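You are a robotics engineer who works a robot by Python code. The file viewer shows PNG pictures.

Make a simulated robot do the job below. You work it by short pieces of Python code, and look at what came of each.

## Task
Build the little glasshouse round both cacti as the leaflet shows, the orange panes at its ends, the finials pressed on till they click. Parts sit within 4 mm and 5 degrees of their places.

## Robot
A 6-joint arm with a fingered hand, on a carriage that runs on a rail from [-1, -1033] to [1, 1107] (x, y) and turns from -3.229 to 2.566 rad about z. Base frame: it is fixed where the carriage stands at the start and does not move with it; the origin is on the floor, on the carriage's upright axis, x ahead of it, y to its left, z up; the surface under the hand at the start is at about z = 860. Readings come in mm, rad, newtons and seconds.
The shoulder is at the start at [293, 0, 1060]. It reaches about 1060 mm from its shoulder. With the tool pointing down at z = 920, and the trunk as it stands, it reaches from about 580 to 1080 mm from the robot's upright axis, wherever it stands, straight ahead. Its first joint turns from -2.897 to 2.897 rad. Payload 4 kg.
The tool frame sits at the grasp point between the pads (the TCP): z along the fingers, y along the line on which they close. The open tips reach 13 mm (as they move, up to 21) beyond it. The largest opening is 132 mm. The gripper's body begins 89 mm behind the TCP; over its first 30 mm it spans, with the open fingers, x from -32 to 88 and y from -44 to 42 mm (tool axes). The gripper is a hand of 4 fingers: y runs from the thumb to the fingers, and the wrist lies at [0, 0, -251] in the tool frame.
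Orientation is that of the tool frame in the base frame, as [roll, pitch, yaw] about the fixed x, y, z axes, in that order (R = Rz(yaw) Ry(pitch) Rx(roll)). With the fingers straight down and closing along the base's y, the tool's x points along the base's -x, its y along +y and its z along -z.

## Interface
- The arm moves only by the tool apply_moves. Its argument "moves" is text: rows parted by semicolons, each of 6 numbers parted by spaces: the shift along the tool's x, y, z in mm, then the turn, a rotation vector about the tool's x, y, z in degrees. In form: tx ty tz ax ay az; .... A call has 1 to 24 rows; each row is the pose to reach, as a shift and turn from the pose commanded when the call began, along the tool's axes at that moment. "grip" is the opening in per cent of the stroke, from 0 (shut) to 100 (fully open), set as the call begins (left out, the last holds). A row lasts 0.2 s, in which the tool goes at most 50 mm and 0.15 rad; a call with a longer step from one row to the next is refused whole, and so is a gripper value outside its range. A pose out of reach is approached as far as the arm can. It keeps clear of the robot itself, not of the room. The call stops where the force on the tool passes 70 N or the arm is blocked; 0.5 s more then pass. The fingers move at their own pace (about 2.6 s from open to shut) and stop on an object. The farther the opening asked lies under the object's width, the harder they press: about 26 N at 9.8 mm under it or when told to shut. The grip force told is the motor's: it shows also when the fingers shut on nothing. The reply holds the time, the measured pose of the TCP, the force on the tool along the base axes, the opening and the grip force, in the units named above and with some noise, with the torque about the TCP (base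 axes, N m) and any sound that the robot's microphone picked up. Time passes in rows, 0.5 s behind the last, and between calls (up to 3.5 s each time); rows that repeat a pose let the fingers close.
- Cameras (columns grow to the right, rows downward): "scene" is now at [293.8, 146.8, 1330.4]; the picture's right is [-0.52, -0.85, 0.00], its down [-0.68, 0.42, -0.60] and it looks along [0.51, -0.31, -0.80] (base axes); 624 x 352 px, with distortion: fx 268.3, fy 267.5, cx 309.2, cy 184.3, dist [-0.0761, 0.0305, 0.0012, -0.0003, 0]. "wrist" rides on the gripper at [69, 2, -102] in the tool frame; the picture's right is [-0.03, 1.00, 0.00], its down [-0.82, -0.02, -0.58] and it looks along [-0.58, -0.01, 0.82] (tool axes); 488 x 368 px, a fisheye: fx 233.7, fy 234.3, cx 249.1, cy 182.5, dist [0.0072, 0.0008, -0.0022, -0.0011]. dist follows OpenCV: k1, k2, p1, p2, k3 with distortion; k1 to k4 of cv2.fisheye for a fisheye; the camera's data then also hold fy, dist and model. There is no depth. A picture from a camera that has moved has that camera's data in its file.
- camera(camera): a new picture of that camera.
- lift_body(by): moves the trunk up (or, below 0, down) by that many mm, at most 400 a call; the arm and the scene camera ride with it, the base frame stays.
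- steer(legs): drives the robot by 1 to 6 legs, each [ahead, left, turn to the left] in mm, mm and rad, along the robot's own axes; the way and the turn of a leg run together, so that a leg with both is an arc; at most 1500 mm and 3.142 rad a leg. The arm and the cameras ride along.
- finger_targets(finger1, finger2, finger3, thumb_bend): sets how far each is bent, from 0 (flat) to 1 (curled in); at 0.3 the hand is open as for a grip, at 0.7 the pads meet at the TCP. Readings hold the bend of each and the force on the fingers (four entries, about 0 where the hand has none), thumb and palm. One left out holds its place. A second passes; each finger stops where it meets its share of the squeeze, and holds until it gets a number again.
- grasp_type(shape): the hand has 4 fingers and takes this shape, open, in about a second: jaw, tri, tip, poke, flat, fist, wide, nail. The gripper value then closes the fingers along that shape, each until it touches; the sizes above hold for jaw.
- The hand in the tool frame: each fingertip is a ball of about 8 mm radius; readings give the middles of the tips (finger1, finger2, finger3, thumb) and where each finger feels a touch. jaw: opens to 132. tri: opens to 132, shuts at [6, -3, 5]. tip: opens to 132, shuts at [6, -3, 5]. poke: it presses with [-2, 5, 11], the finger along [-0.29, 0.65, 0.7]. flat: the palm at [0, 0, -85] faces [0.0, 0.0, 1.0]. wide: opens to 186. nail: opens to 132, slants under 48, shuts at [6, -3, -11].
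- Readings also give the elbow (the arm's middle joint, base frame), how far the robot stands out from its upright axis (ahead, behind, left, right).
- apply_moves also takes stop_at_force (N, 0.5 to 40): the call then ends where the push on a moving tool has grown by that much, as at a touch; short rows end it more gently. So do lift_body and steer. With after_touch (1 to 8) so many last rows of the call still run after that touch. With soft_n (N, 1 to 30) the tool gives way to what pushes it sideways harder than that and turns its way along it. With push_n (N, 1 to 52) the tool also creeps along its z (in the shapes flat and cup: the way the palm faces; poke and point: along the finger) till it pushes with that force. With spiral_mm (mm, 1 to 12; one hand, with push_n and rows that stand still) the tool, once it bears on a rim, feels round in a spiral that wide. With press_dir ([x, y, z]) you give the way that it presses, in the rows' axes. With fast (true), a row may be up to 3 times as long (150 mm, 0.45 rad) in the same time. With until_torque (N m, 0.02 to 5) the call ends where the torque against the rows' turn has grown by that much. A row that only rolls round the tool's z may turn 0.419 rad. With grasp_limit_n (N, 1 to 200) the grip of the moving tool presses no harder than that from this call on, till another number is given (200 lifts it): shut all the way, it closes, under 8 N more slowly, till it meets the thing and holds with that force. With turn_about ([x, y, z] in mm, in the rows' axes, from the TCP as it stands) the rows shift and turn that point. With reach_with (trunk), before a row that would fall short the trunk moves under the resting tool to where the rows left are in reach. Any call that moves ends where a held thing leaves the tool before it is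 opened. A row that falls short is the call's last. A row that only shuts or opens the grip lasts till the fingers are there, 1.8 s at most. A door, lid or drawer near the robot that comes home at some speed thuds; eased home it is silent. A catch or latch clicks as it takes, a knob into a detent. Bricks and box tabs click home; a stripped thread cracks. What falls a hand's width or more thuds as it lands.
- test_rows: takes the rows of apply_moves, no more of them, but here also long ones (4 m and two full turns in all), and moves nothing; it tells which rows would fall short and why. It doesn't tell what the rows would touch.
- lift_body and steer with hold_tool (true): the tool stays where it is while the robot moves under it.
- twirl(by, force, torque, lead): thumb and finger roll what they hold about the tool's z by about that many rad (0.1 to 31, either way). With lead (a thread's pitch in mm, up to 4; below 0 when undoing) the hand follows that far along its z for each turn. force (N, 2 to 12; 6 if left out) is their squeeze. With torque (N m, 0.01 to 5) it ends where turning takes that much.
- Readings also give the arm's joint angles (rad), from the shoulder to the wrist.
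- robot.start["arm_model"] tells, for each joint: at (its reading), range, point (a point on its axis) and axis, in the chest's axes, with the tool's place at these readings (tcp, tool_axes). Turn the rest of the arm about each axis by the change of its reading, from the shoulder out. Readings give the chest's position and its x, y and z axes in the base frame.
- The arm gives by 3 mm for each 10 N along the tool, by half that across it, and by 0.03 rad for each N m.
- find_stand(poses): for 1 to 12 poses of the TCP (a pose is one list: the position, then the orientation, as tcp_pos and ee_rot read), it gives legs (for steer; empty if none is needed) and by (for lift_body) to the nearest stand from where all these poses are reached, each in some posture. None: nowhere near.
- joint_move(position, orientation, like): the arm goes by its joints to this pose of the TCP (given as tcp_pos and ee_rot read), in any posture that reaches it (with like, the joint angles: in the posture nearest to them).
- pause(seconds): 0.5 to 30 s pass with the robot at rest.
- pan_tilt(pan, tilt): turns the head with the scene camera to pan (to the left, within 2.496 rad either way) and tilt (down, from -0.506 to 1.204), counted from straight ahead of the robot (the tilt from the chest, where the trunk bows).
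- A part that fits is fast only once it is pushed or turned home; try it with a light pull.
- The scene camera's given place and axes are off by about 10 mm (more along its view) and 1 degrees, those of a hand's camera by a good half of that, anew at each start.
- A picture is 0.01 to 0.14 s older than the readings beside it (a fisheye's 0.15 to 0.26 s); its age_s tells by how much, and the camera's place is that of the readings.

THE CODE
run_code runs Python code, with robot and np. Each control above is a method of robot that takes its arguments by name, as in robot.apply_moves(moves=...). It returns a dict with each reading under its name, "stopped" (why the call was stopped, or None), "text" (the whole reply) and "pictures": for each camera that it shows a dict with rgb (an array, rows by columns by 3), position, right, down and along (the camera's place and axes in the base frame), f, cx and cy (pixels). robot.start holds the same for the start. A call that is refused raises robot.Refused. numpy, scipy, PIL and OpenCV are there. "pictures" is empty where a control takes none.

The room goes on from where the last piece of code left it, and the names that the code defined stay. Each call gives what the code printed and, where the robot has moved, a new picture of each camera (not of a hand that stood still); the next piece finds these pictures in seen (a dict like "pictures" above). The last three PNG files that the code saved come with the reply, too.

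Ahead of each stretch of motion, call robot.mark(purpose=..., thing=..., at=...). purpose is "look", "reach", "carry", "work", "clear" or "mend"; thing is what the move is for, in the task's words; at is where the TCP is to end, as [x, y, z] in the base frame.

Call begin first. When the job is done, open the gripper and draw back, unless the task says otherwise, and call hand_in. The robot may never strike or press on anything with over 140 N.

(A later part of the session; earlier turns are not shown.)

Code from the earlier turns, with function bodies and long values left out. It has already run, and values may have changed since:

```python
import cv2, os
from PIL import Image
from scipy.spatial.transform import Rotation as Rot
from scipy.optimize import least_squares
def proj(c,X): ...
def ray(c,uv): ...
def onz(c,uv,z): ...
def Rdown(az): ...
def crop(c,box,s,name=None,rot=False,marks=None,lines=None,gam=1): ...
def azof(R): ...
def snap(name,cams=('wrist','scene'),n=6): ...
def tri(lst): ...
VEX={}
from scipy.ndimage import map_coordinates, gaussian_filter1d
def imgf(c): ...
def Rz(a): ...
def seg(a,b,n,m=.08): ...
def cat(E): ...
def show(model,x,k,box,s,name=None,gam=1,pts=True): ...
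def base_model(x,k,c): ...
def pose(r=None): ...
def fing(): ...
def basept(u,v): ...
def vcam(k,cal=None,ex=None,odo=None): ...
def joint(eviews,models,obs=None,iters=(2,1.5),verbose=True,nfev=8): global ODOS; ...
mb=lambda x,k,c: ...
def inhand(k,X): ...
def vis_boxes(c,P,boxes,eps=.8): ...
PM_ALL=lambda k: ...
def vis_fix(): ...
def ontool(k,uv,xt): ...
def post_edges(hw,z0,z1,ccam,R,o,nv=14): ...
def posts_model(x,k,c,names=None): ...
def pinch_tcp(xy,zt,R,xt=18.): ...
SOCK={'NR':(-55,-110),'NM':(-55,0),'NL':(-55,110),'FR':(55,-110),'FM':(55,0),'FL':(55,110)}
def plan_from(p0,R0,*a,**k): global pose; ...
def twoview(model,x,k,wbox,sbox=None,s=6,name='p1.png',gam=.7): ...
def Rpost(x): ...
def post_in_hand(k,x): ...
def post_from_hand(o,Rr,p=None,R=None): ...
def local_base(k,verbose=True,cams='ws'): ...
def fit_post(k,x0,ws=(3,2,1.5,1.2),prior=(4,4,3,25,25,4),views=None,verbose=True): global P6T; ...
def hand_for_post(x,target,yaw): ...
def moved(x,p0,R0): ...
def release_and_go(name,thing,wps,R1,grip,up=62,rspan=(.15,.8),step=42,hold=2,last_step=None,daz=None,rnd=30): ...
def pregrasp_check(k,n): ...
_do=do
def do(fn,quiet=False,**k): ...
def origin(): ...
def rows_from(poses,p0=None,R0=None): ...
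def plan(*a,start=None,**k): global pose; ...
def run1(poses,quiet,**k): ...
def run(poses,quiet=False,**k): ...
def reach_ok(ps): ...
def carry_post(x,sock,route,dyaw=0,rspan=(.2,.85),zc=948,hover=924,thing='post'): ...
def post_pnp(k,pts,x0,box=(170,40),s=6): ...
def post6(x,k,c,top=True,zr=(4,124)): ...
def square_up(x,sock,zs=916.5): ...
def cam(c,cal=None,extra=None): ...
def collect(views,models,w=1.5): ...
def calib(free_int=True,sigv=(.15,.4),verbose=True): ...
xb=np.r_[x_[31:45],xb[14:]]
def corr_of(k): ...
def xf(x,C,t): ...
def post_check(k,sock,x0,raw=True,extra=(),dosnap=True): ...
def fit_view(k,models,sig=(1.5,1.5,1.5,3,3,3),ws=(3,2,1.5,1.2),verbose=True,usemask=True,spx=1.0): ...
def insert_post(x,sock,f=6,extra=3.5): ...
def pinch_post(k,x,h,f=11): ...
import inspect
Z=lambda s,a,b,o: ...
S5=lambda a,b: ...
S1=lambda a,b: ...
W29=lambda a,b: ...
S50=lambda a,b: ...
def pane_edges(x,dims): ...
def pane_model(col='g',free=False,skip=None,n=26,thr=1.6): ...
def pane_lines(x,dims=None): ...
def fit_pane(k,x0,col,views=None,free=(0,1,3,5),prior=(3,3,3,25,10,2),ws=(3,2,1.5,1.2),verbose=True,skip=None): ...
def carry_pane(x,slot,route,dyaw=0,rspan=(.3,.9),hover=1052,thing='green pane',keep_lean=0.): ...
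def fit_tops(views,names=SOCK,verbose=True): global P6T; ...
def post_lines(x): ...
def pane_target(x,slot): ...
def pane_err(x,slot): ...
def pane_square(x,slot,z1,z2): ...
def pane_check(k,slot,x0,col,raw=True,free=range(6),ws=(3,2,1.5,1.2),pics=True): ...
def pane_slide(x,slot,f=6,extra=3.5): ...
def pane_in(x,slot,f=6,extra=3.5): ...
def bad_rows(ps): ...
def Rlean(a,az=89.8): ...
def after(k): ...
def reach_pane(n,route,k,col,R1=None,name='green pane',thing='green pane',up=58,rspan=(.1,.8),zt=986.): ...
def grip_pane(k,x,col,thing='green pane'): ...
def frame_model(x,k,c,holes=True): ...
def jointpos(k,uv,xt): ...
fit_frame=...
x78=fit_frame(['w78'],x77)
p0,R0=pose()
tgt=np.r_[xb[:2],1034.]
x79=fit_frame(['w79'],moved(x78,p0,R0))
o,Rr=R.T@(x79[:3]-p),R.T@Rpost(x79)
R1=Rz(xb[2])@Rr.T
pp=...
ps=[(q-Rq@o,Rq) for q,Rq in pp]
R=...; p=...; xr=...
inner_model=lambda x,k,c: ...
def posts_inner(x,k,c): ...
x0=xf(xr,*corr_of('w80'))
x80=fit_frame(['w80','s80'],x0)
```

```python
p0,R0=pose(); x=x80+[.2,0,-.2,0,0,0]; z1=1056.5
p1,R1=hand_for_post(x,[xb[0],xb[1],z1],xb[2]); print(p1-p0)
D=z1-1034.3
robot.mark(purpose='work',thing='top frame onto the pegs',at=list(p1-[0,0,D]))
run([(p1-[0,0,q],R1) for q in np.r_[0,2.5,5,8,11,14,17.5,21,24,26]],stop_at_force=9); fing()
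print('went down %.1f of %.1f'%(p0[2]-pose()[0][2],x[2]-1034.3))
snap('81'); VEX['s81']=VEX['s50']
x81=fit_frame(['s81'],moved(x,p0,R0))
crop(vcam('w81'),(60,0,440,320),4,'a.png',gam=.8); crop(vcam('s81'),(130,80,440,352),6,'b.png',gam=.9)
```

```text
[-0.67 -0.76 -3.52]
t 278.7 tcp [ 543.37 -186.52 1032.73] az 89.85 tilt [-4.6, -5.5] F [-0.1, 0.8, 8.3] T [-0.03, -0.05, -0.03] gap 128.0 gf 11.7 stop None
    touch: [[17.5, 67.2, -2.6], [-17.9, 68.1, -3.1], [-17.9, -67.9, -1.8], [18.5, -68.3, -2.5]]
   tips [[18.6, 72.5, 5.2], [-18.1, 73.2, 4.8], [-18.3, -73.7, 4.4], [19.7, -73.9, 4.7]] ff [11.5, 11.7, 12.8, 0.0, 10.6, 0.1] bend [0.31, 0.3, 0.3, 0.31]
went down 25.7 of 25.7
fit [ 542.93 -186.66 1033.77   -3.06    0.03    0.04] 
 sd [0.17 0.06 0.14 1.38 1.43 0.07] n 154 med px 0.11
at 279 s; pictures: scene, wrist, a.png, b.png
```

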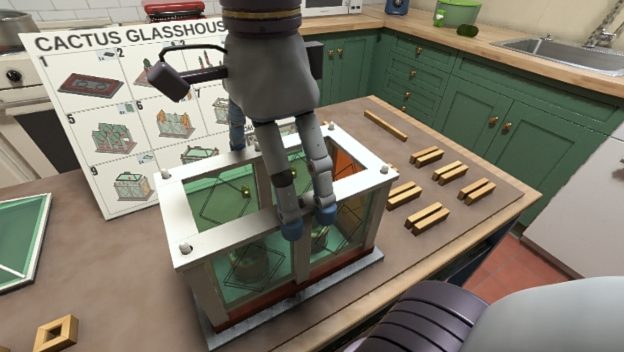

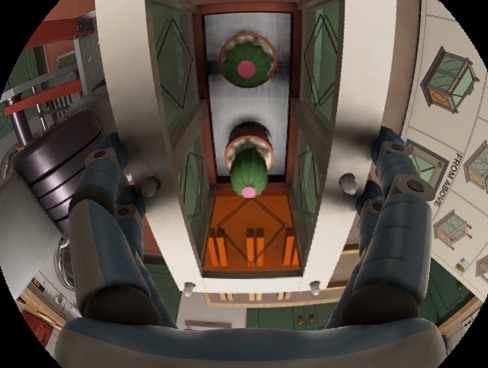

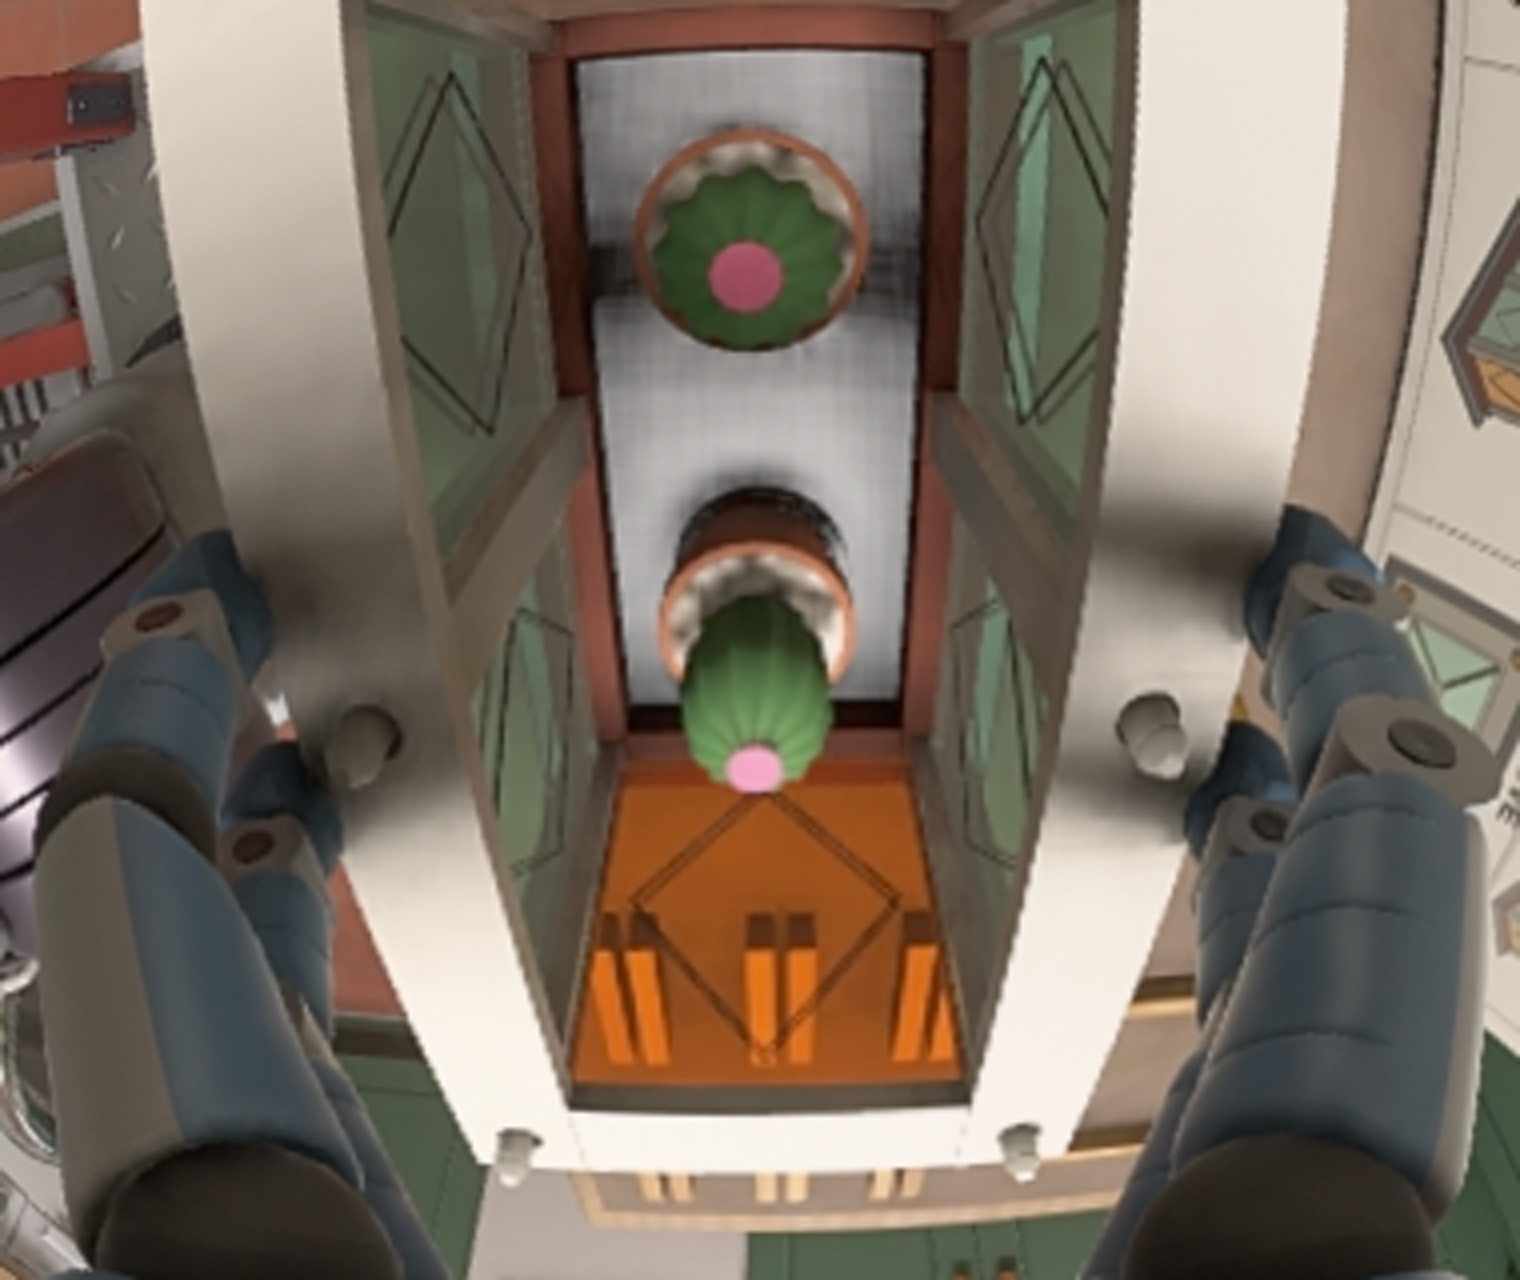

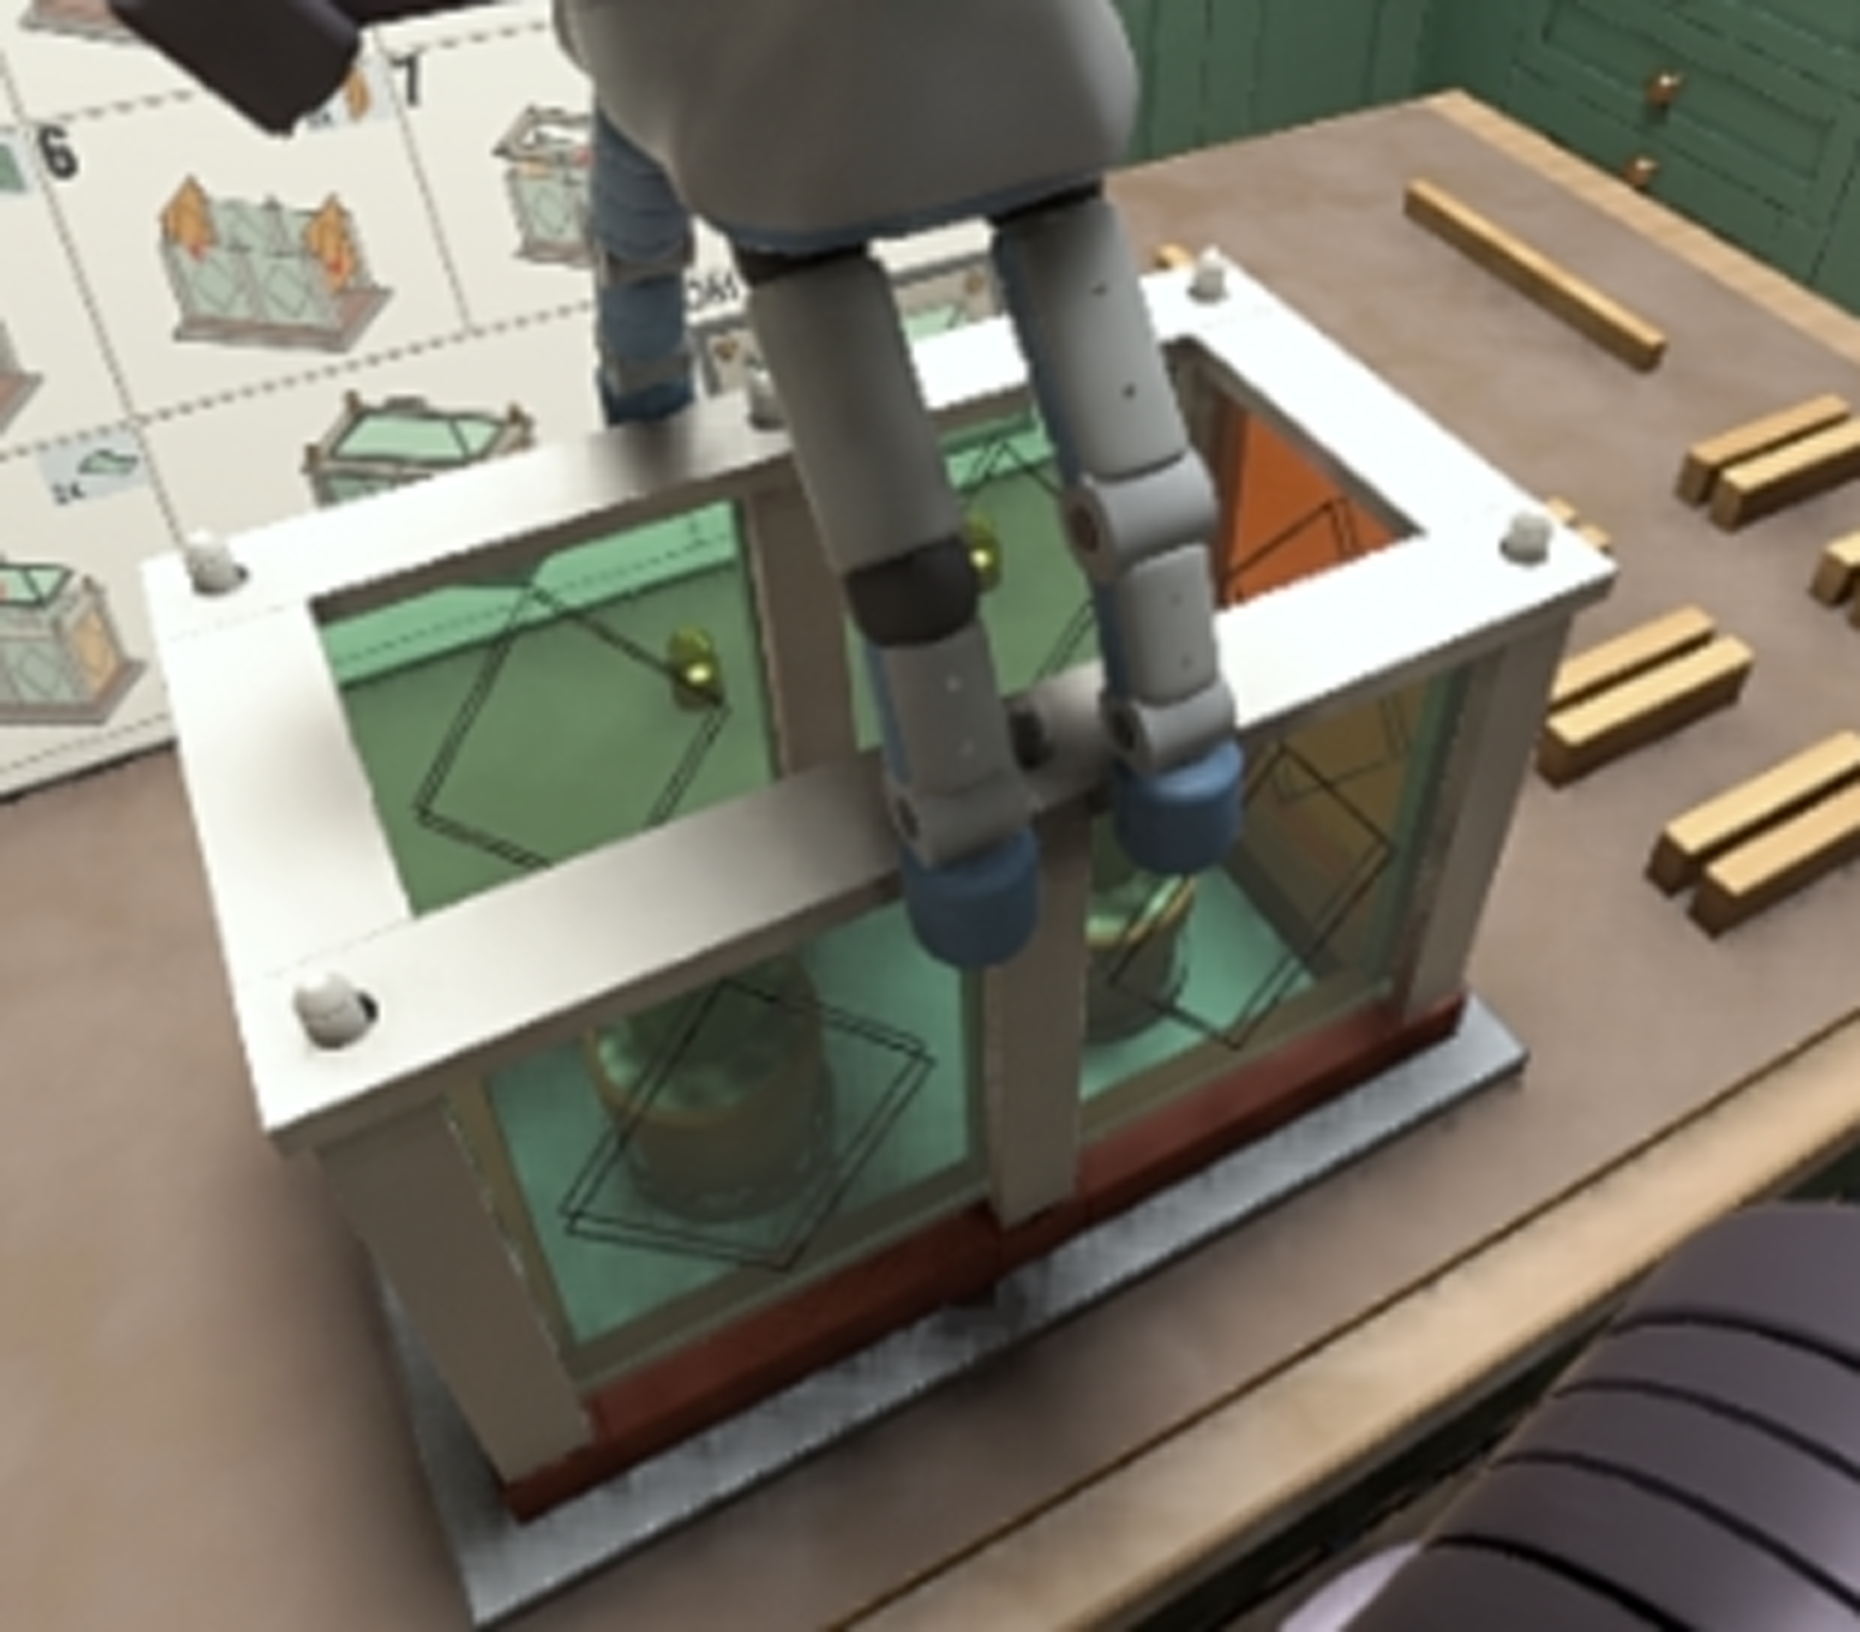

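```python
FIN={'A':(679,-51),'B':(700,-187),'C':(680,-220),'D':(708,-293)}
def tiles(P,views,half=16,s=9,lines=None,gam=.8,marks=None):
    T=[]
    for k in views:
        c=vcam(k); u=proj(c,np.array([P],float))[0]; H,W=c['rgb'].shape[:2]
        if not(half<u[0]<W-half and half<u[1]<H-half) or (np.array(P)-c['position'])@c['along']<0: continue
        b=(int(u[0])-half,int(u[1])-half,int(u[0])+half,int(u[1])+half); im=crop(c,b,s,gam=gam,lines=lines,marks=marks); cv2.putText(im,k,(3,16),0,.6,(255,255,255),1); T.append(im)
    return T
def grid(T,n,name):
    T=T+[np.zeros_like(T[0])]*((-len(T))%n); Image.fromarray(np.vstack([np.hstack(T[i:i+n]) for i in range(0,len(T),n)])).save(name)
V=['s1','s6','s19','s49','s50','w19','w44','w45','w48','w49','w53','w55','w59','w61','w68','w71','w76','w41']
grid(tiles(FIN['A']+(880,),V),6,'a.png'); grid(tiles(FIN['B']+(880,),V),6,'b.png')
```

```text
at 279 s; pictures: a.png, b.png
```

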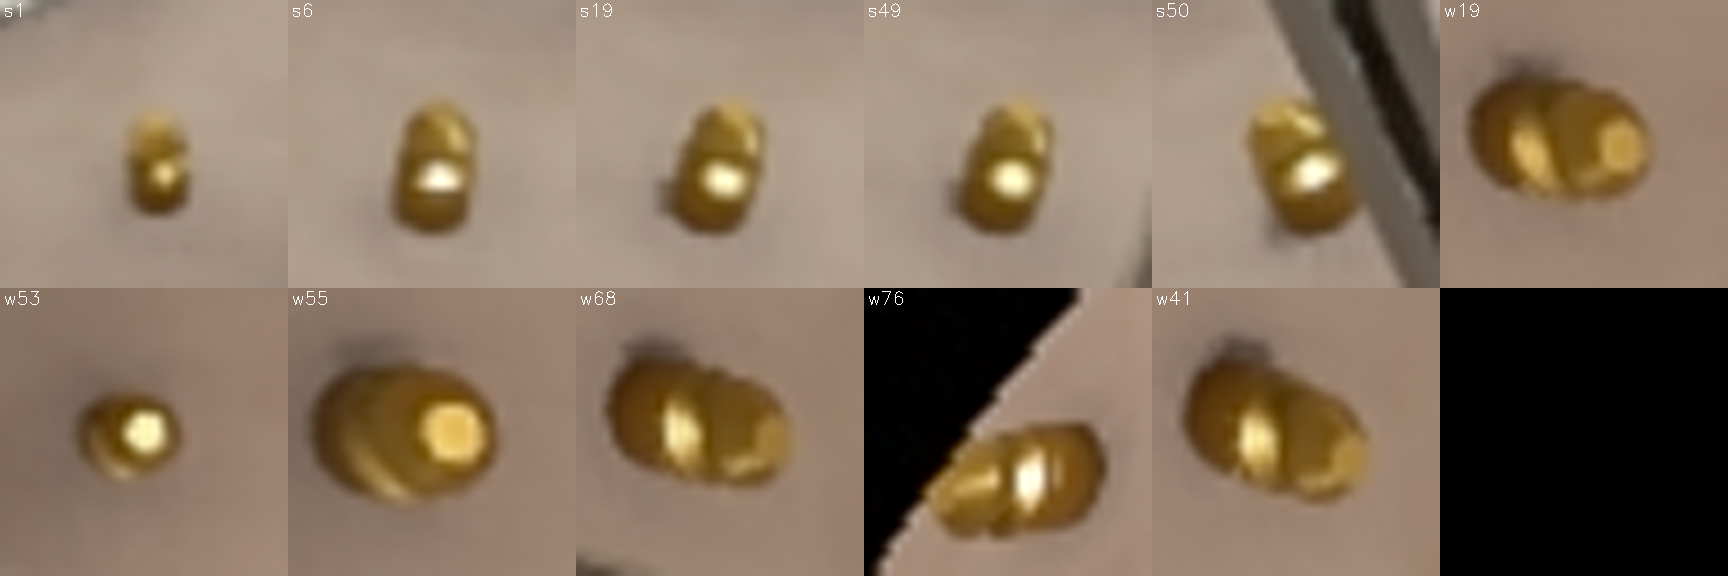

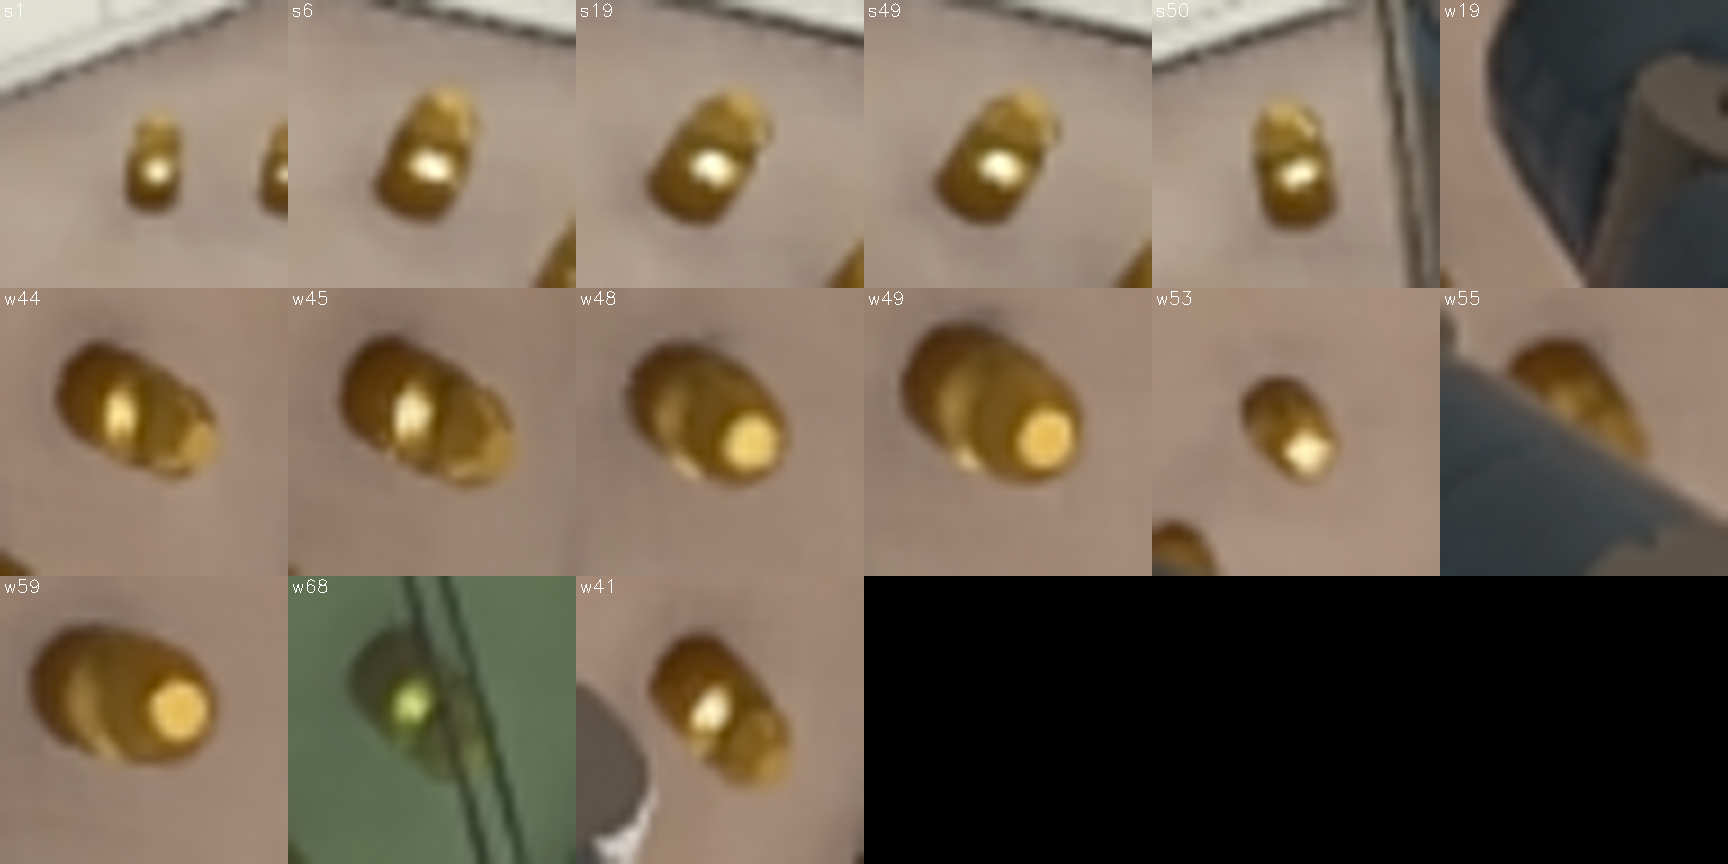

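```python
def gold_alpha(c,b):
    im=imgf(c)[b[1]:b[3],b[0]:b[2]]; s=im.sum(2)+15
    g=(im[...,0]+im[...,1]-2*im[...,2])/s      # chroma yellowness
    bg=np.median(np.r_[g[0],g[-1],g[:,0],g[:,-1]])
    lum=im.mean(2); lb=np.median(np.r_[lum[0],lum[-1],lum[:,0],lum[:,-1]])
    # blue channel is nearly linear in coverage
    B=im[...,2]; Bb=np.median(np.r_[B[0],B[-1],B[:,0],B[:,-1]]); Y=(im[...,0]+im[...,1])/2-B*((np.median(np.r_[im[0,:,0],im[-1,:,0]])+np.median(np.r_[im[0,:,1],im[-1,:,1]]))/2/Bb)
    a=np.clip(Y/ (np.maximum(Y+0*B,1)+B*1.05-0) ,0,1)
    return np.clip((g-bg)/(.55-bg),0,1)
def fin_outline(c,x,prof,n=48):
    """silhouette points + tangents of a turned part; x=(X,Y,Z,lx,ly)"""
    R=Rpost(np.r_[x[:5],0]); o=np.array(x[:3]); v=R.T@(c['position']-o); a0=np.arctan2(v[1],v[0])
    zs=np.concatenate([np.linspace(prof[i][0],prof[i+1][0],6,endpoint=False) for i in range(len(prof)-1)]+[[prof[-1][0]]]); rs=np.interp(zs,[p[0] for p in prof],[p[1] for p in prof])
    th=a0+np.linspace(0,2*np.pi,n,endpoint=False)
    P=np.stack([rs[:,None]*np.cos(th),rs[:,None]*np.sin(th),zs[:,None]+0*th],-1)@R.T+o
    return proj(c,P.reshape(-1,3)).reshape(len(zs),n,2)
def radial(U,ctr,ang):
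    """farthest crossing of the union of rings along rays from ctr"""
    A=U-ctr; B=np.roll(A,-1,1); A=A.reshape(-1,2); B=B.reshape(-1,2); d=np.c_[np.cos(ang),np.sin(ang)]
    ca=d[:,0,None]*A[None,:,1]-d[:,1,None]*A[None,:,0]; cb=d[:,0,None]*B[None,:,1]-d[:,1,None]*B[None,:,0]
    t=ca/(ca-cb+1e-12); r=(d@A.T)*(1-t)+(d@B.T)*t
    return np.where((ca*cb<=0),r,0).max(1)
ANG=np.linspace(0,2*np.pi,40,endpoint=False)
def gold_radial(c,ctr,rmax=16):
    im=imgf(c); t=np.arange(0,rmax,.125); P=ctr+t[None,:,None]*np.c_[np.cos(ANG),np.sin(ANG)][:,None,:]
    pr=np.stack([map_coordinates(im[...,k],[P[...,1],P[...,0]],order=1,mode='nearest') for k in range(3)],-1)
    return t,pr
def gold_edges(c,ctr,r0,w=2.):
    t,pr=gold_radial(c,ctr,r0.max()+w+3); B=gaussian_filter1d(pr[...,2],3,axis=1,order=1)*8
    G=np.where(np.abs(t[None]-r0[:,None])<=w,B,-1e9); i=G.argmax(1); ar=np.arange(len(i))
    return t[i],(G[ar,i]>8)&(np.abs(t[i]-r0)<w-.1)
PROF=[(0,8.),(13,8.),(16,5.5),(21,7.),(30,3.3)]
obs=[('A',k) for k in ['s1','s6','s19','s49','w19','w53','w55','w68','w41']]+[('B',k) for k in ['s1','s6','s19','s49','s50','w44','w45','w48','w49','w53','w59','w41']]
def mkprof(u): return [(0,u[0]),(u[1],u[0]),(u[2],u[3]),(u[4],u[5]),(u[6],u[7])]
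u=np.r_[679,-52,700,-188,868,8,13,16,5.5,21,7,30,3.3,np.zeros(2*len(obs))]; u0=u.copy(); CS={k:vcam(k) for _,k in obs}
def pos(u,n): return np.r_[u[0:2] if n=='A' else u[2:4],u[4],0,0]
for w in (4,3,2,1.5,1.2):
    E=[]
    for i,(n,k) in enumerate(obs):
        U=fin_outline(CS[k],pos(u,n),mkprof(u[5:13]),24)+u[13+2*i:15+2*i]; ctr=U.reshape(-1,2).mean(0); E.append((ctr,)+gold_edges(CS[k],ctr,radial(U,ctr,ANG),w))
    def f(u):
        r=[]
        for i,(n,k) in enumerate(obs):
            U=fin_outline(CS[k],pos(u,n),mkprof(u[5:13]),24)+u[13+2*i:15+2*i]; ctr,e,ok=E[i]; r.append((radial(U,ctr,ANG)-e)[ok]/.25)
        return np.concatenate(r+[u[13:]/.3,(u[5:13]-u0[5:13])/3])
    s=least_squares(f,u,loss='soft_l1',max_nfev=6,diff_step=None); u=s.x
print(u[:13].round(2),np.median(np.abs(s.fun))*.25); print(u[13:].round(1))
PROF=mkprof(u[5:13])
```

```text
[ 674.76  -50.13  697.44 -184.    868.54    7.9    13.15   16.14    7.1    21.38    6.95   26.8     0.01] 0.16251120395824348
[ 0.1  0.2  0.3 -0.2  0.1  0.   0.1 -0.1 -0.1 -0.2  0.1 -0.   0.2  0.1 -0.5 -0.1  0.   0.1  0.1  0.2 -0.   0.4 -0.   0.3 -0.   0.2  0.1 -0.2  0.1 -0.   0.
  0.3  0.2  0.   0.  -0.5  0.4  0.8 -0.9 -0.6  0.   0.2]
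at 279 s; pictures: none, as the robot has not moved
```

```python
def tuv(P,k,a,b,half=16,s=9):
    c=vcam(k); u=proj(c,np.array([P],float))[0]; return c,Z(s,a,b,(int(u[0])-half,int(u[1])-half))
PB=FIN['B']+(880,); PA=FIN['A']+(880,)
print(tri([tuv(PB,'w49',182,150),tuv(PB,'w59',180,134),tuv(PB,'w48',176,154),tuv(PB,'s6',164,102),tuv(PB,'w44',198,153),tuv(PB,'w53',155,165),tuv(PB,'s50',130,112)]))
print(tri([tuv(PA,'w55',164,145),tuv(PA,'w19',182,147),tuv(PA,'w53',145,143),tuv(PA,'s6',152,113),tuv(PA,'w41',197,170),tuv(PA,'s19',157,110)]))
u[11]=28.;u[12]=3.1
def fit_fin(x0,views,free=(0,1),ws=(4,3,2,1.5),prior=(5,5,3,40,40),verbose=True,sel=None):
    x=np.array(x0,float); free=list(free); x0=x.copy(); CS={k:vcam(k) for k in views}
    for w in ws:
        E={}
        for k in views:
            U=fin_outline(CS[k],x,PROF,24); ctr=U.reshape(-1,2).mean(0); e,ok=gold_edges(CS[k],ctr,radial(U,ctr,ANG),w)
            if sel is not None: ok=ok&sel(k,ctr+e[:,None]*np.c_[np.cos(ANG),np.sin(ANG)])
            E[k]=(ctr,e,ok)
        def f(v):
            y=x.copy(); y[free]=v
            return np.concatenate([(radial(fin_outline(CS[k],y,PROF,24),E[k][0],ANG)-E[k][1])[E[k][2]]/.3 for k in views]+[((y-x0)/np.array(prior))[free]])
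        s=least_squares(f,x[free],loss='soft_l1',max_nfev=10); x[free]=s.x
    if verbose: print('   finial',x,'n',len(s.fun),'med %.2f'%(.3*np.median(np.abs(s.fun))))
    return x
PROF=[(0,7.9),(13,7.9),(16,6.),(21,6.9),(27.5,3.1)]
FX={}
FX['A']=fit_fin([674.8,-50.1,868.5,0,0],['s1','s6','s19','s49','w19','w53','w55','w68','w41'],free=(0,1,2))
FX['B']=fit_fin([697.4,-184,868.5,0,0],['s1','s6','s19','s49','s50','w44','w45','w48','w49','w53','w59','w41'],free=(0,1,2))
FX['C']=fit_fin([677,-217,868.5,0,0],['s1','s6','w44','w45','w48','w49','w58','w59'],free=(0,1,2))
FX['D']=fit_fin([704,-289,868.5,0,0],['s1','s50','s53','w44','w45','w58'],free=(0,1,2))
def fin_lines(x):
    R=Rpost(np.r_[x[:5],0]); th=np.linspace(0,2*np.pi,17)
    return [np.c_[r*np.cos(th),r*np.sin(th),zz+0*th]@R.T+x[:3] for zz,r in PROF]
T=[]
for n in 'ABCD': T+=tiles(tuple(FX[n][:2])+(880,),['s1','s6','s19','w44','w45','w59','w55','w41'],lines=fin_lines(FX[n]))[:6]
grid(T,6,'a.png')
```

```text
[ 696.97 -183.79  895.41]
[674.55 -49.94 895.13]
   finial [675.16 -50.16 867.83   0.     0.  ] n 350 med 0.24
   finial [ 697.3  -184.    868.52    0.      0.  ] n 455 med 0.23
   finial [ 677.2  -216.15  868.04    0.      0.  ] n 318 med 0.26
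   finial [ 705.72 -288.48  868.27    0.      0.  ] n 212 med 0.23
at 279 s; pictures: a.png
```

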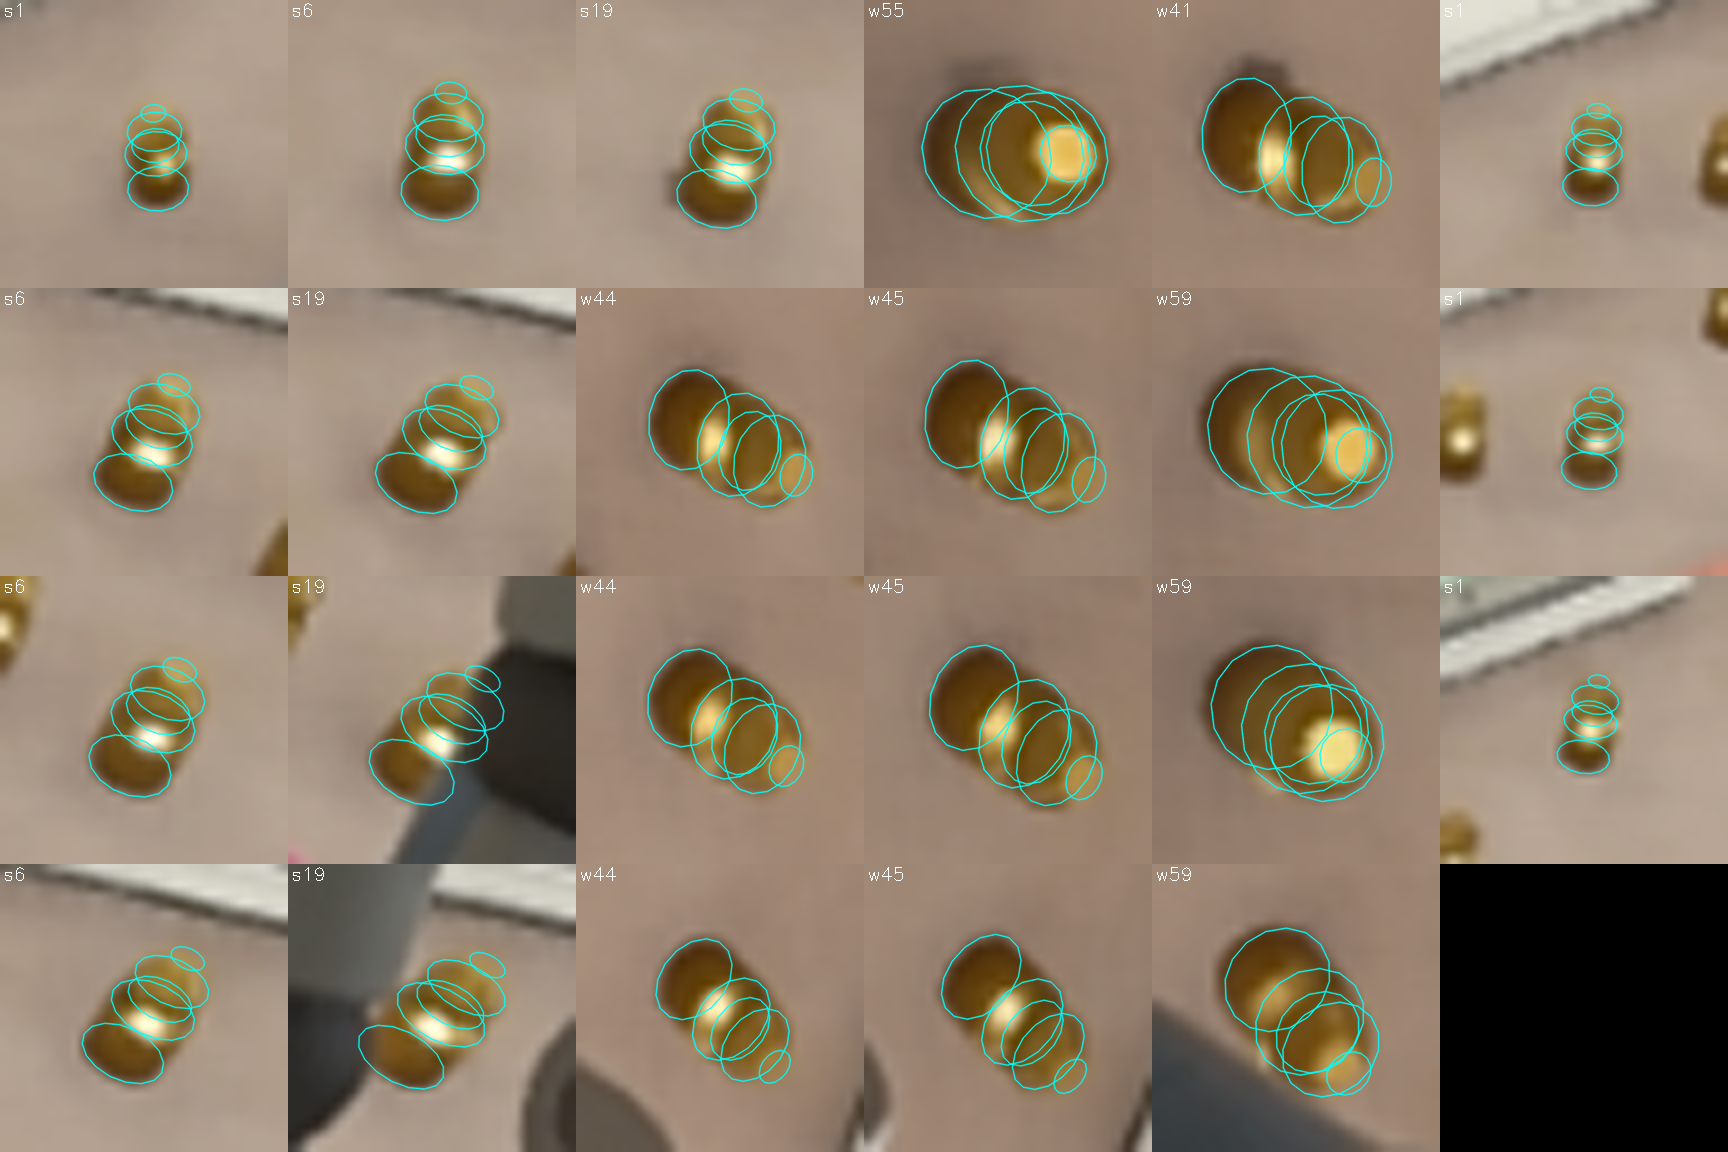

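```python
c=vcam('s53')
b1=onz(c,Z(6,1102,918,(130,0)),868)[0]; b2=onz(vcam('s50'),Z(3,318,660,(0,0)),868)[0]; print(b1,b2)
def ony(c,uv,y): d=np.ravel(ray(c,np.array(uv,float))); return c['position']+d*(y-c['position'][1])/d[1]
t1=ony(c,Z(6,907,75,(130,0)),b1[1]); t2=ony(vcam('s50'),Z(3,55,100,(0,0)),b2[1]); print(t1,t2)
LEAF=(min(b1[0],b2[0]),(t1[0]-b1[0])/(t1[2]-868))
def hand_spheres(ty):
    S=[]
    for sx in(-18,18):
        for sy in(-1,1):
            tip=np.array([sx,sy*ty,5.]); dip=np.array([sx,sy*(26+.58*ty),-10.]); pip=np.array([sx,sy*(47+.17*ty),-46.]); mcp=np.array([sx,sy*33,-88.])
            for a,b,r0,r1 in((tip,dip,8.5,10),(dip,pip,10,12),(pip,mcp,12,13)):
                for q in np.linspace(0,1,5): S.append(np.r_[a+(b-a)*q,r0+(r1-r0)*q])
    for x in(-22,0,22):
        for y in(-31,0,31):
            for zz in(-98,-115,-130): S.append([x,y,zz,14])
    for y in(-8,8):
        for zz in(-112,-134): S.append([-43,y,zz,9])
        for x,zz in((70,-108),(78,-120),(50,-118),(65,-138)): S.append([x,y,zz,13])
    for zz in(-150,-170,-190): S.append([0,0,zz,38])
    S.append([0,0,-251,65]); return np.array(S,float)
def box_d(P,lo,hi): return np.linalg.norm(np.maximum(np.maximum(lo-P,P-hi),0),axis=1)
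HOUSE=[(np.array([474,-310,1025.]),np.array([611,-62.5,1035.])),(np.array([484,-298,868.]),np.array([600,-73,1030.])),(np.array([463,-319.5,868.]),np.array([621,-52,880.])),(np.array([475,-307,868.]),np.array([608.5,-64,897.]))]
for n in SOCK:
    s=basept(*SOCK[n]); HOUSE+=[(np.r_[s-9.5,868],np.r_[s+9.5,1027]),(np.r_[s-4.5,868],np.r_[s+4.5,1046])]
def clearance(p,R,ty,others=(),extra=()):
    S=hand_spheres(ty); P=S[:,:3]@R.T+p; r=S[:,3]
    dh=min((box_d(P,lo,hi)-r).min() for lo,hi in HOUSE+list(extra))
    dl=((LEAF[0]+LEAF[1]*(P[:,2]-868)-P[:,0])/np.hypot(1,LEAF[1])-r).min()
    do_=min([99]+[(np.hypot(np.maximum(np.hypot(P[:,0]-q[0],P[:,1]-q[1])-8,0),np.maximum(P[:,2]-q[2]-27,0))-r).min() for q in others])
    return dh,dl,do_
for n in 'ABCD':
    print(n)
    for az in range(-30,200,15):
        R=Rdown(az); t=pinch_tcp(FX[n][:2],878.5,R); oth=[FX[m] for m in 'ABCD' if m!=n]
        cl=np.array([[clearance(t+[0,0,d],R,ty,oth) for ty in(5,14,24)] for d in np.arange(0,200,10)]).min(1)
        print('  az',az,'bottom',cl[0].round(),'descent',cl.min(0).round())
```

```text
[ 758.63 -369.69  868.  ] [759.39  55.37 868.  ]
[ 906.   -369.69 1132.47] [ 916.15   55.37 1131.13]
A
  az -30 bottom [-0. 58. 87.] descent [-5. 58. 87.]
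  az -15 bottom [ 3. 64. 78.] descent [ 3. 64. 78.]
  az 0 bottom [ 0. 70. 73.] descent [-4. 70. 73.]
  az 15 bottom [ 0. 64. 72.] descent [-4. 64. 72.]
  az 30 bottom [ 1. 58. 64.] descent [-2. 58. 64.]
  az 45 bottom [-1. 51. 60.] descent [-1. 51. 60.]
  az 60 bottom [ 0. 45. 63.] descent [-5. 45. 63.]
  az 75 bottom [-2. 42. 70.] descent [-6. 42. 70.]
  az 90 bottom [ 5. 40. 80.] descent [ 1. 40. 80.]
  az 105 bottom [ 7. 33. 82.] descent [ 3. 33. 82.]
  az 120 bottom [12. 29. 73.] descent [ 8. 29. 73.]
  az 135 bottom [19. 28. 64.] descent [16. 28. 64.]
  az 150 bottom [22. 31. 60.] descent [22. 31. 60.]
  az 165 bottom [11. 34. 63.] descent [ 8. 34. 63.]
  az 180 bottom [-1. 38. 71.] descent [-7. 38. 71.]
  az 195 bottom [-1. 34. 72.] descent [-7. 34. 72.]
B
  az -30 bottom [ 19.  39. -10.] descent [ 18.  39. -10.]
  az -15 bottom [17. 45. -7.] descent [16. 45. -7.]
  az 0 bottom [17. 50. -2.] descent [16. 50. -2.]
  az 15 bottom [17. 45. -9.] descent [16. 45. -9.]
  az 30 bottom [ 19.  39. -10.] descent [ 18.  39. -10.]
  az 45 bottom [16. 31. -9.] descent [13. 31. -9.]
  az 60 bottom [17. 26. -8.] descent [12. 26. -8.]
  az 75 bottom [21. 22. -9.] descent [16. 22. -9.]
  az 90 bottom [ 28.  21. -10.] descent [ 23.  21. -10.]
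  az 105 bottom [30. 14. -8.] descent [25. 14. -8.]
  az 120 bottom [34. 10. -0.] descent [30. 10. -0.]
  az 135 bottom [31.  9. -9.] descent [25.  9. -9.]
  az 150 bottom [ 24.  11. -10.] descent [ 17.  11. -10.]
  az 165 bottom [18. 14. -7.] descent [13. 14. -7.]
  az 180 bottom [18. 19.  2.] descent [13. 19.  2.]
  az 195 bottom [18. 14. 10.] descent [13. 14. 10.]
C
  az -30 bottom [  2.  56. -10.] descent [ -3.  56. -10.]
  az -15 bottom [ 0. 62. -7.] descent [-4. 62. -7.]
  az 0 bottom [ 0. 68.  2.] descent [-4. 68.  2.]
  az 15 bottom [ 0. 62. 10.] descent [-4. 62. 10.]
  az 30 bottom [ 2. 56. 16.] descent [-3. 56. 16.]
  az 45 bottom [ 1. 49. 12.] descent [-7. 49. 12.]
  az 60 bottom [ 2. 43.  5.] descent [-8. 43.  5.]
  az 75 bottom [ 6. 40.  9.] descent [-4. 40.  9.]
  az 90 bottom [11. 39. 15.] descent [ 3. 39. 15.]
  az 105 bottom [12. 32.  8.] descent [ 5. 32.  8.]
  az 120 bottom [15. 28. -0.] descent [10. 28. -0.]
  az 135 bottom [10. 27. -9.] descent [ 5. 27. -9.]
  az 150 bottom [  2.  29. -10.] descent [ -3.  29. -10.]
  az 165 bottom [ 2. 32. -7.] descent [-7. 32. -7.]
  az 180 bottom [ 4. 36. -2.] descent [-7. 36. -2.]
  az 195 bottom [ 4. 32. -9.] descent [-7. 32. -9.]
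D
  az -30 bottom [26. 31.  8.] descent [26. 31.  8.]
  az -15 bottom [26. 37.  6.] descent [25. 37.  6.]
  az 0 bottom [26. 43. 13.] descent [25. 43. 13.]
  az 15 bottom [26. 37. 18.] descent [25. 37. 18.]
  az 30 bottom [26. 31. 19.] descent [26. 31. 19.]
  az 45 bottom [24. 24. 24.] descent [21. 24. 24.]
  az 60 bottom [25. 18. 34.] descent [20. 18. 34.]
  az 75 bottom [29. 15. 45.] descent [24. 15. 45.]
  az 90 bottom [37. 14. 54.] descent [32. 14. 54.]
  az 105 bottom [38.  7. 60.] descent [33.  7. 60.]
  az 120 bottom [42.  3. 60.] descent [39.  3. 60.]
  az 135 bottom [38.  2. 53.] descent [34.  2. 53.]
  az 150 bottom [31.  4. 43.] descent [26.  4. 43.]
  az 165 bottom [27.  7. 32.] descent [22.  7. 32.]
  az 180 bottom [27. 11. 23.] descent [22. 11. 23.]
  az 195 bottom [27.  7. 18.] descent [22.  7. 18.]
at 279 s; pictures: none, as the robot has not moved
```

```python
def Rtip(az,lean=12):
    R=Rdown(az); ax=np.array([-np.sin(np.radians(az)),np.cos(np.radians(az)),0]); return Rot.from_rotvec(ax*np.radians(lean)).as_matrix()@R
R=Rtip(20); print(R@[0,0,-251],R@[-36,0,0])
for n,rest in (('C','BDA'),('B','DA'),('D','A'),('A','')):
    for az,ln in((0,12),(10,12),(20,12),(30,12),(20,15)):
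        R=Rtip(az,ln); t=pinch_tcp(FX[n][:2],878.5,R); oth=[FX[m] for m in rest]
        cl=np.array([[clearance(t+[0,0,d],R,ty,oth) for ty in(5,14,24)] for d in np.arange(0,200,10)]).min(1)
        print(n,'az',az,ln,'bottom',cl[0].round(),'descent',cl.min(0).round())
R=Rtip(20)
print(reach_ok([(pinch_tcp(FX[n][:2],zz,R),R) for n in 'ABCD' for zz in (1070,878)]+[(pinch_tcp(basept(*SOCK[s]),zz,R),R) for s in('FR','NR','NL','FL') for zz in(1075,1040)]))
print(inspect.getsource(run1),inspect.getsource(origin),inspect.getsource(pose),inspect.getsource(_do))
```

```text
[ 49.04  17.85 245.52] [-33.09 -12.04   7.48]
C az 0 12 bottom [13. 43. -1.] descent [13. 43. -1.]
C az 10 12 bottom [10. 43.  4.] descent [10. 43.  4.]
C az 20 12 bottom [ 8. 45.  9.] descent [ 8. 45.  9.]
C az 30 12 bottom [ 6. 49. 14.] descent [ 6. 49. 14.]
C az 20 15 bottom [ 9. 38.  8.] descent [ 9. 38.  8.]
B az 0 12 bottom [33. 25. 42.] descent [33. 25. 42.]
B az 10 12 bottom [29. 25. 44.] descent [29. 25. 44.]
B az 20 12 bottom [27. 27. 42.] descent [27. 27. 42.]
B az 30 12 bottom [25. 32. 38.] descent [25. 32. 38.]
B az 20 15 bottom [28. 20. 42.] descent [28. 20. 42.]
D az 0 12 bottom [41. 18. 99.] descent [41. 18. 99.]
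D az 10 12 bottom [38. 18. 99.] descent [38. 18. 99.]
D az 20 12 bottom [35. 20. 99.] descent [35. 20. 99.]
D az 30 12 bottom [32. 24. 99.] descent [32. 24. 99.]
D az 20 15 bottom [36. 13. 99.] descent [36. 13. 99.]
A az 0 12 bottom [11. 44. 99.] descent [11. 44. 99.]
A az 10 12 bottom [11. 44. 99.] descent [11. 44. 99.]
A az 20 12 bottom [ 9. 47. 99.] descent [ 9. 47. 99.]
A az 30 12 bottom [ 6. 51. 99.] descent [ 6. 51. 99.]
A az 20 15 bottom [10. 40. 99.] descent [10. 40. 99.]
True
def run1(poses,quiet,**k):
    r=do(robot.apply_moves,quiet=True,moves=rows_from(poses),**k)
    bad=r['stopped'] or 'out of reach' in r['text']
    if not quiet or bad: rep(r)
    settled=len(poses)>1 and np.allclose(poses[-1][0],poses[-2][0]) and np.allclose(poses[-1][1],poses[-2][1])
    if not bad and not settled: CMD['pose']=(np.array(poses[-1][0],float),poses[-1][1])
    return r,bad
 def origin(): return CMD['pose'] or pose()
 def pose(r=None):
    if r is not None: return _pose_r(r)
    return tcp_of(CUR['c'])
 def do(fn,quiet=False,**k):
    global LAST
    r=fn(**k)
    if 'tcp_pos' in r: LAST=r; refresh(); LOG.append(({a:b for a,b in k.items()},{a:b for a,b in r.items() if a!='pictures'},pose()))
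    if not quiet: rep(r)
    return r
at 279 s; pictures: scene, wrist
```

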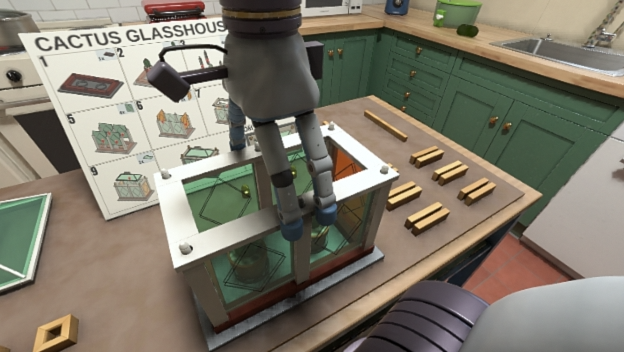

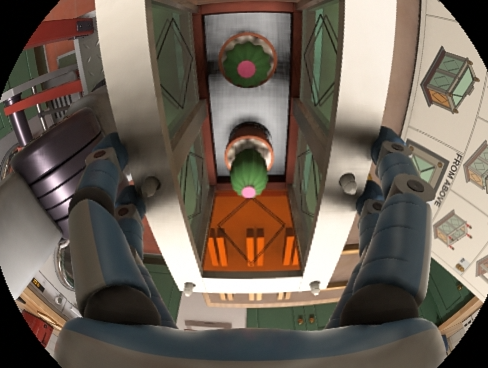

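```python
RF=Rtip(22); p,R=origin(); pm=pose()[0]; print(p,pm)
t=pinch_tcp(FX['C'][:2],878.8+8,RF)
up=[(p+[0,0,d],R) for d in (2,3,14,34)]
wps=[np.array([600.,-205,1078]),np.r_[t[0]+8,t[1],1072],t+[7,0,90],t]
ps=plan(wps,RF,start=up[-1],step=24,astep=.14,rnd=[30,30,30],rspan=(0,.5),hold=2)
print(len(ps)); print([(q.round().tolist(),round(azof(Rq)),np.round(clearance(q,Rq,max(24,87-8.5*i),[FX[m] for m in 'ABD'])).tolist()) for i,(q,Rq) in enumerate(ps)])
```

```text
[ 543.13 -183.52 1028.87] [ 543.37 -186.52 1032.73]
18
[([553.0, -187.0, 1065.0], 85, [17.0, 187.0, 99.0]), ([568.0, -193.0, 1070.0], 77, [13.0, 182.0, 99.0]), ([584.0, -199.0, 1073.0], 69, [25.0, 177.0, 99.0]), ([601.0, -204.0, 1076.0], 62, [28.0, 172.0, 99.0]), ([617.0, -209.0, 1076.0], 54, [23.0, 166.0, 99.0]), ([634.0, -213.0, 1075.0], 46, [20.0, 158.0, 99.0]), ([651.0, -218.0, 1073.0], 38, [22.0, 148.0, 99.0]), ([664.0, -221.0, 1063.0], 30, [27.0, 136.0, 99.0]), ([669.0, -222.0, 1047.0], 22, [25.0, 117.0, 99.0]), ([669.0, -222.0, 1023.0], 22, [19.0, 105.0, 99.0]), ([669.0, -222.0, 999.0], 22, [19.0, 94.0, 88.0]), ([668.0, -222.0, 976.0], 22, [18.0, 83.0, 65.0]), ([666.0, -222.0, 952.0], 22, [21.0, 73.0, 43.0]), ([664.0, -222.0, 928.0], 22, [19.0, 63.0, 23.0]), ([663.0, -222.0, 905.0], 22, [17.0, 53.0, 13.0]), ([662.0, -222.0, 895.0], 22, [12.0, 50.0, 13.0]), ([662.0, -222.0, 895.0], 22, [12.0, 50.0, 13.0]), ([662.0, -222.0, 895.0], 22, [12.0, 50.0, 13.0])]
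at 279 s; pictures: none, as the robot has not moved
```

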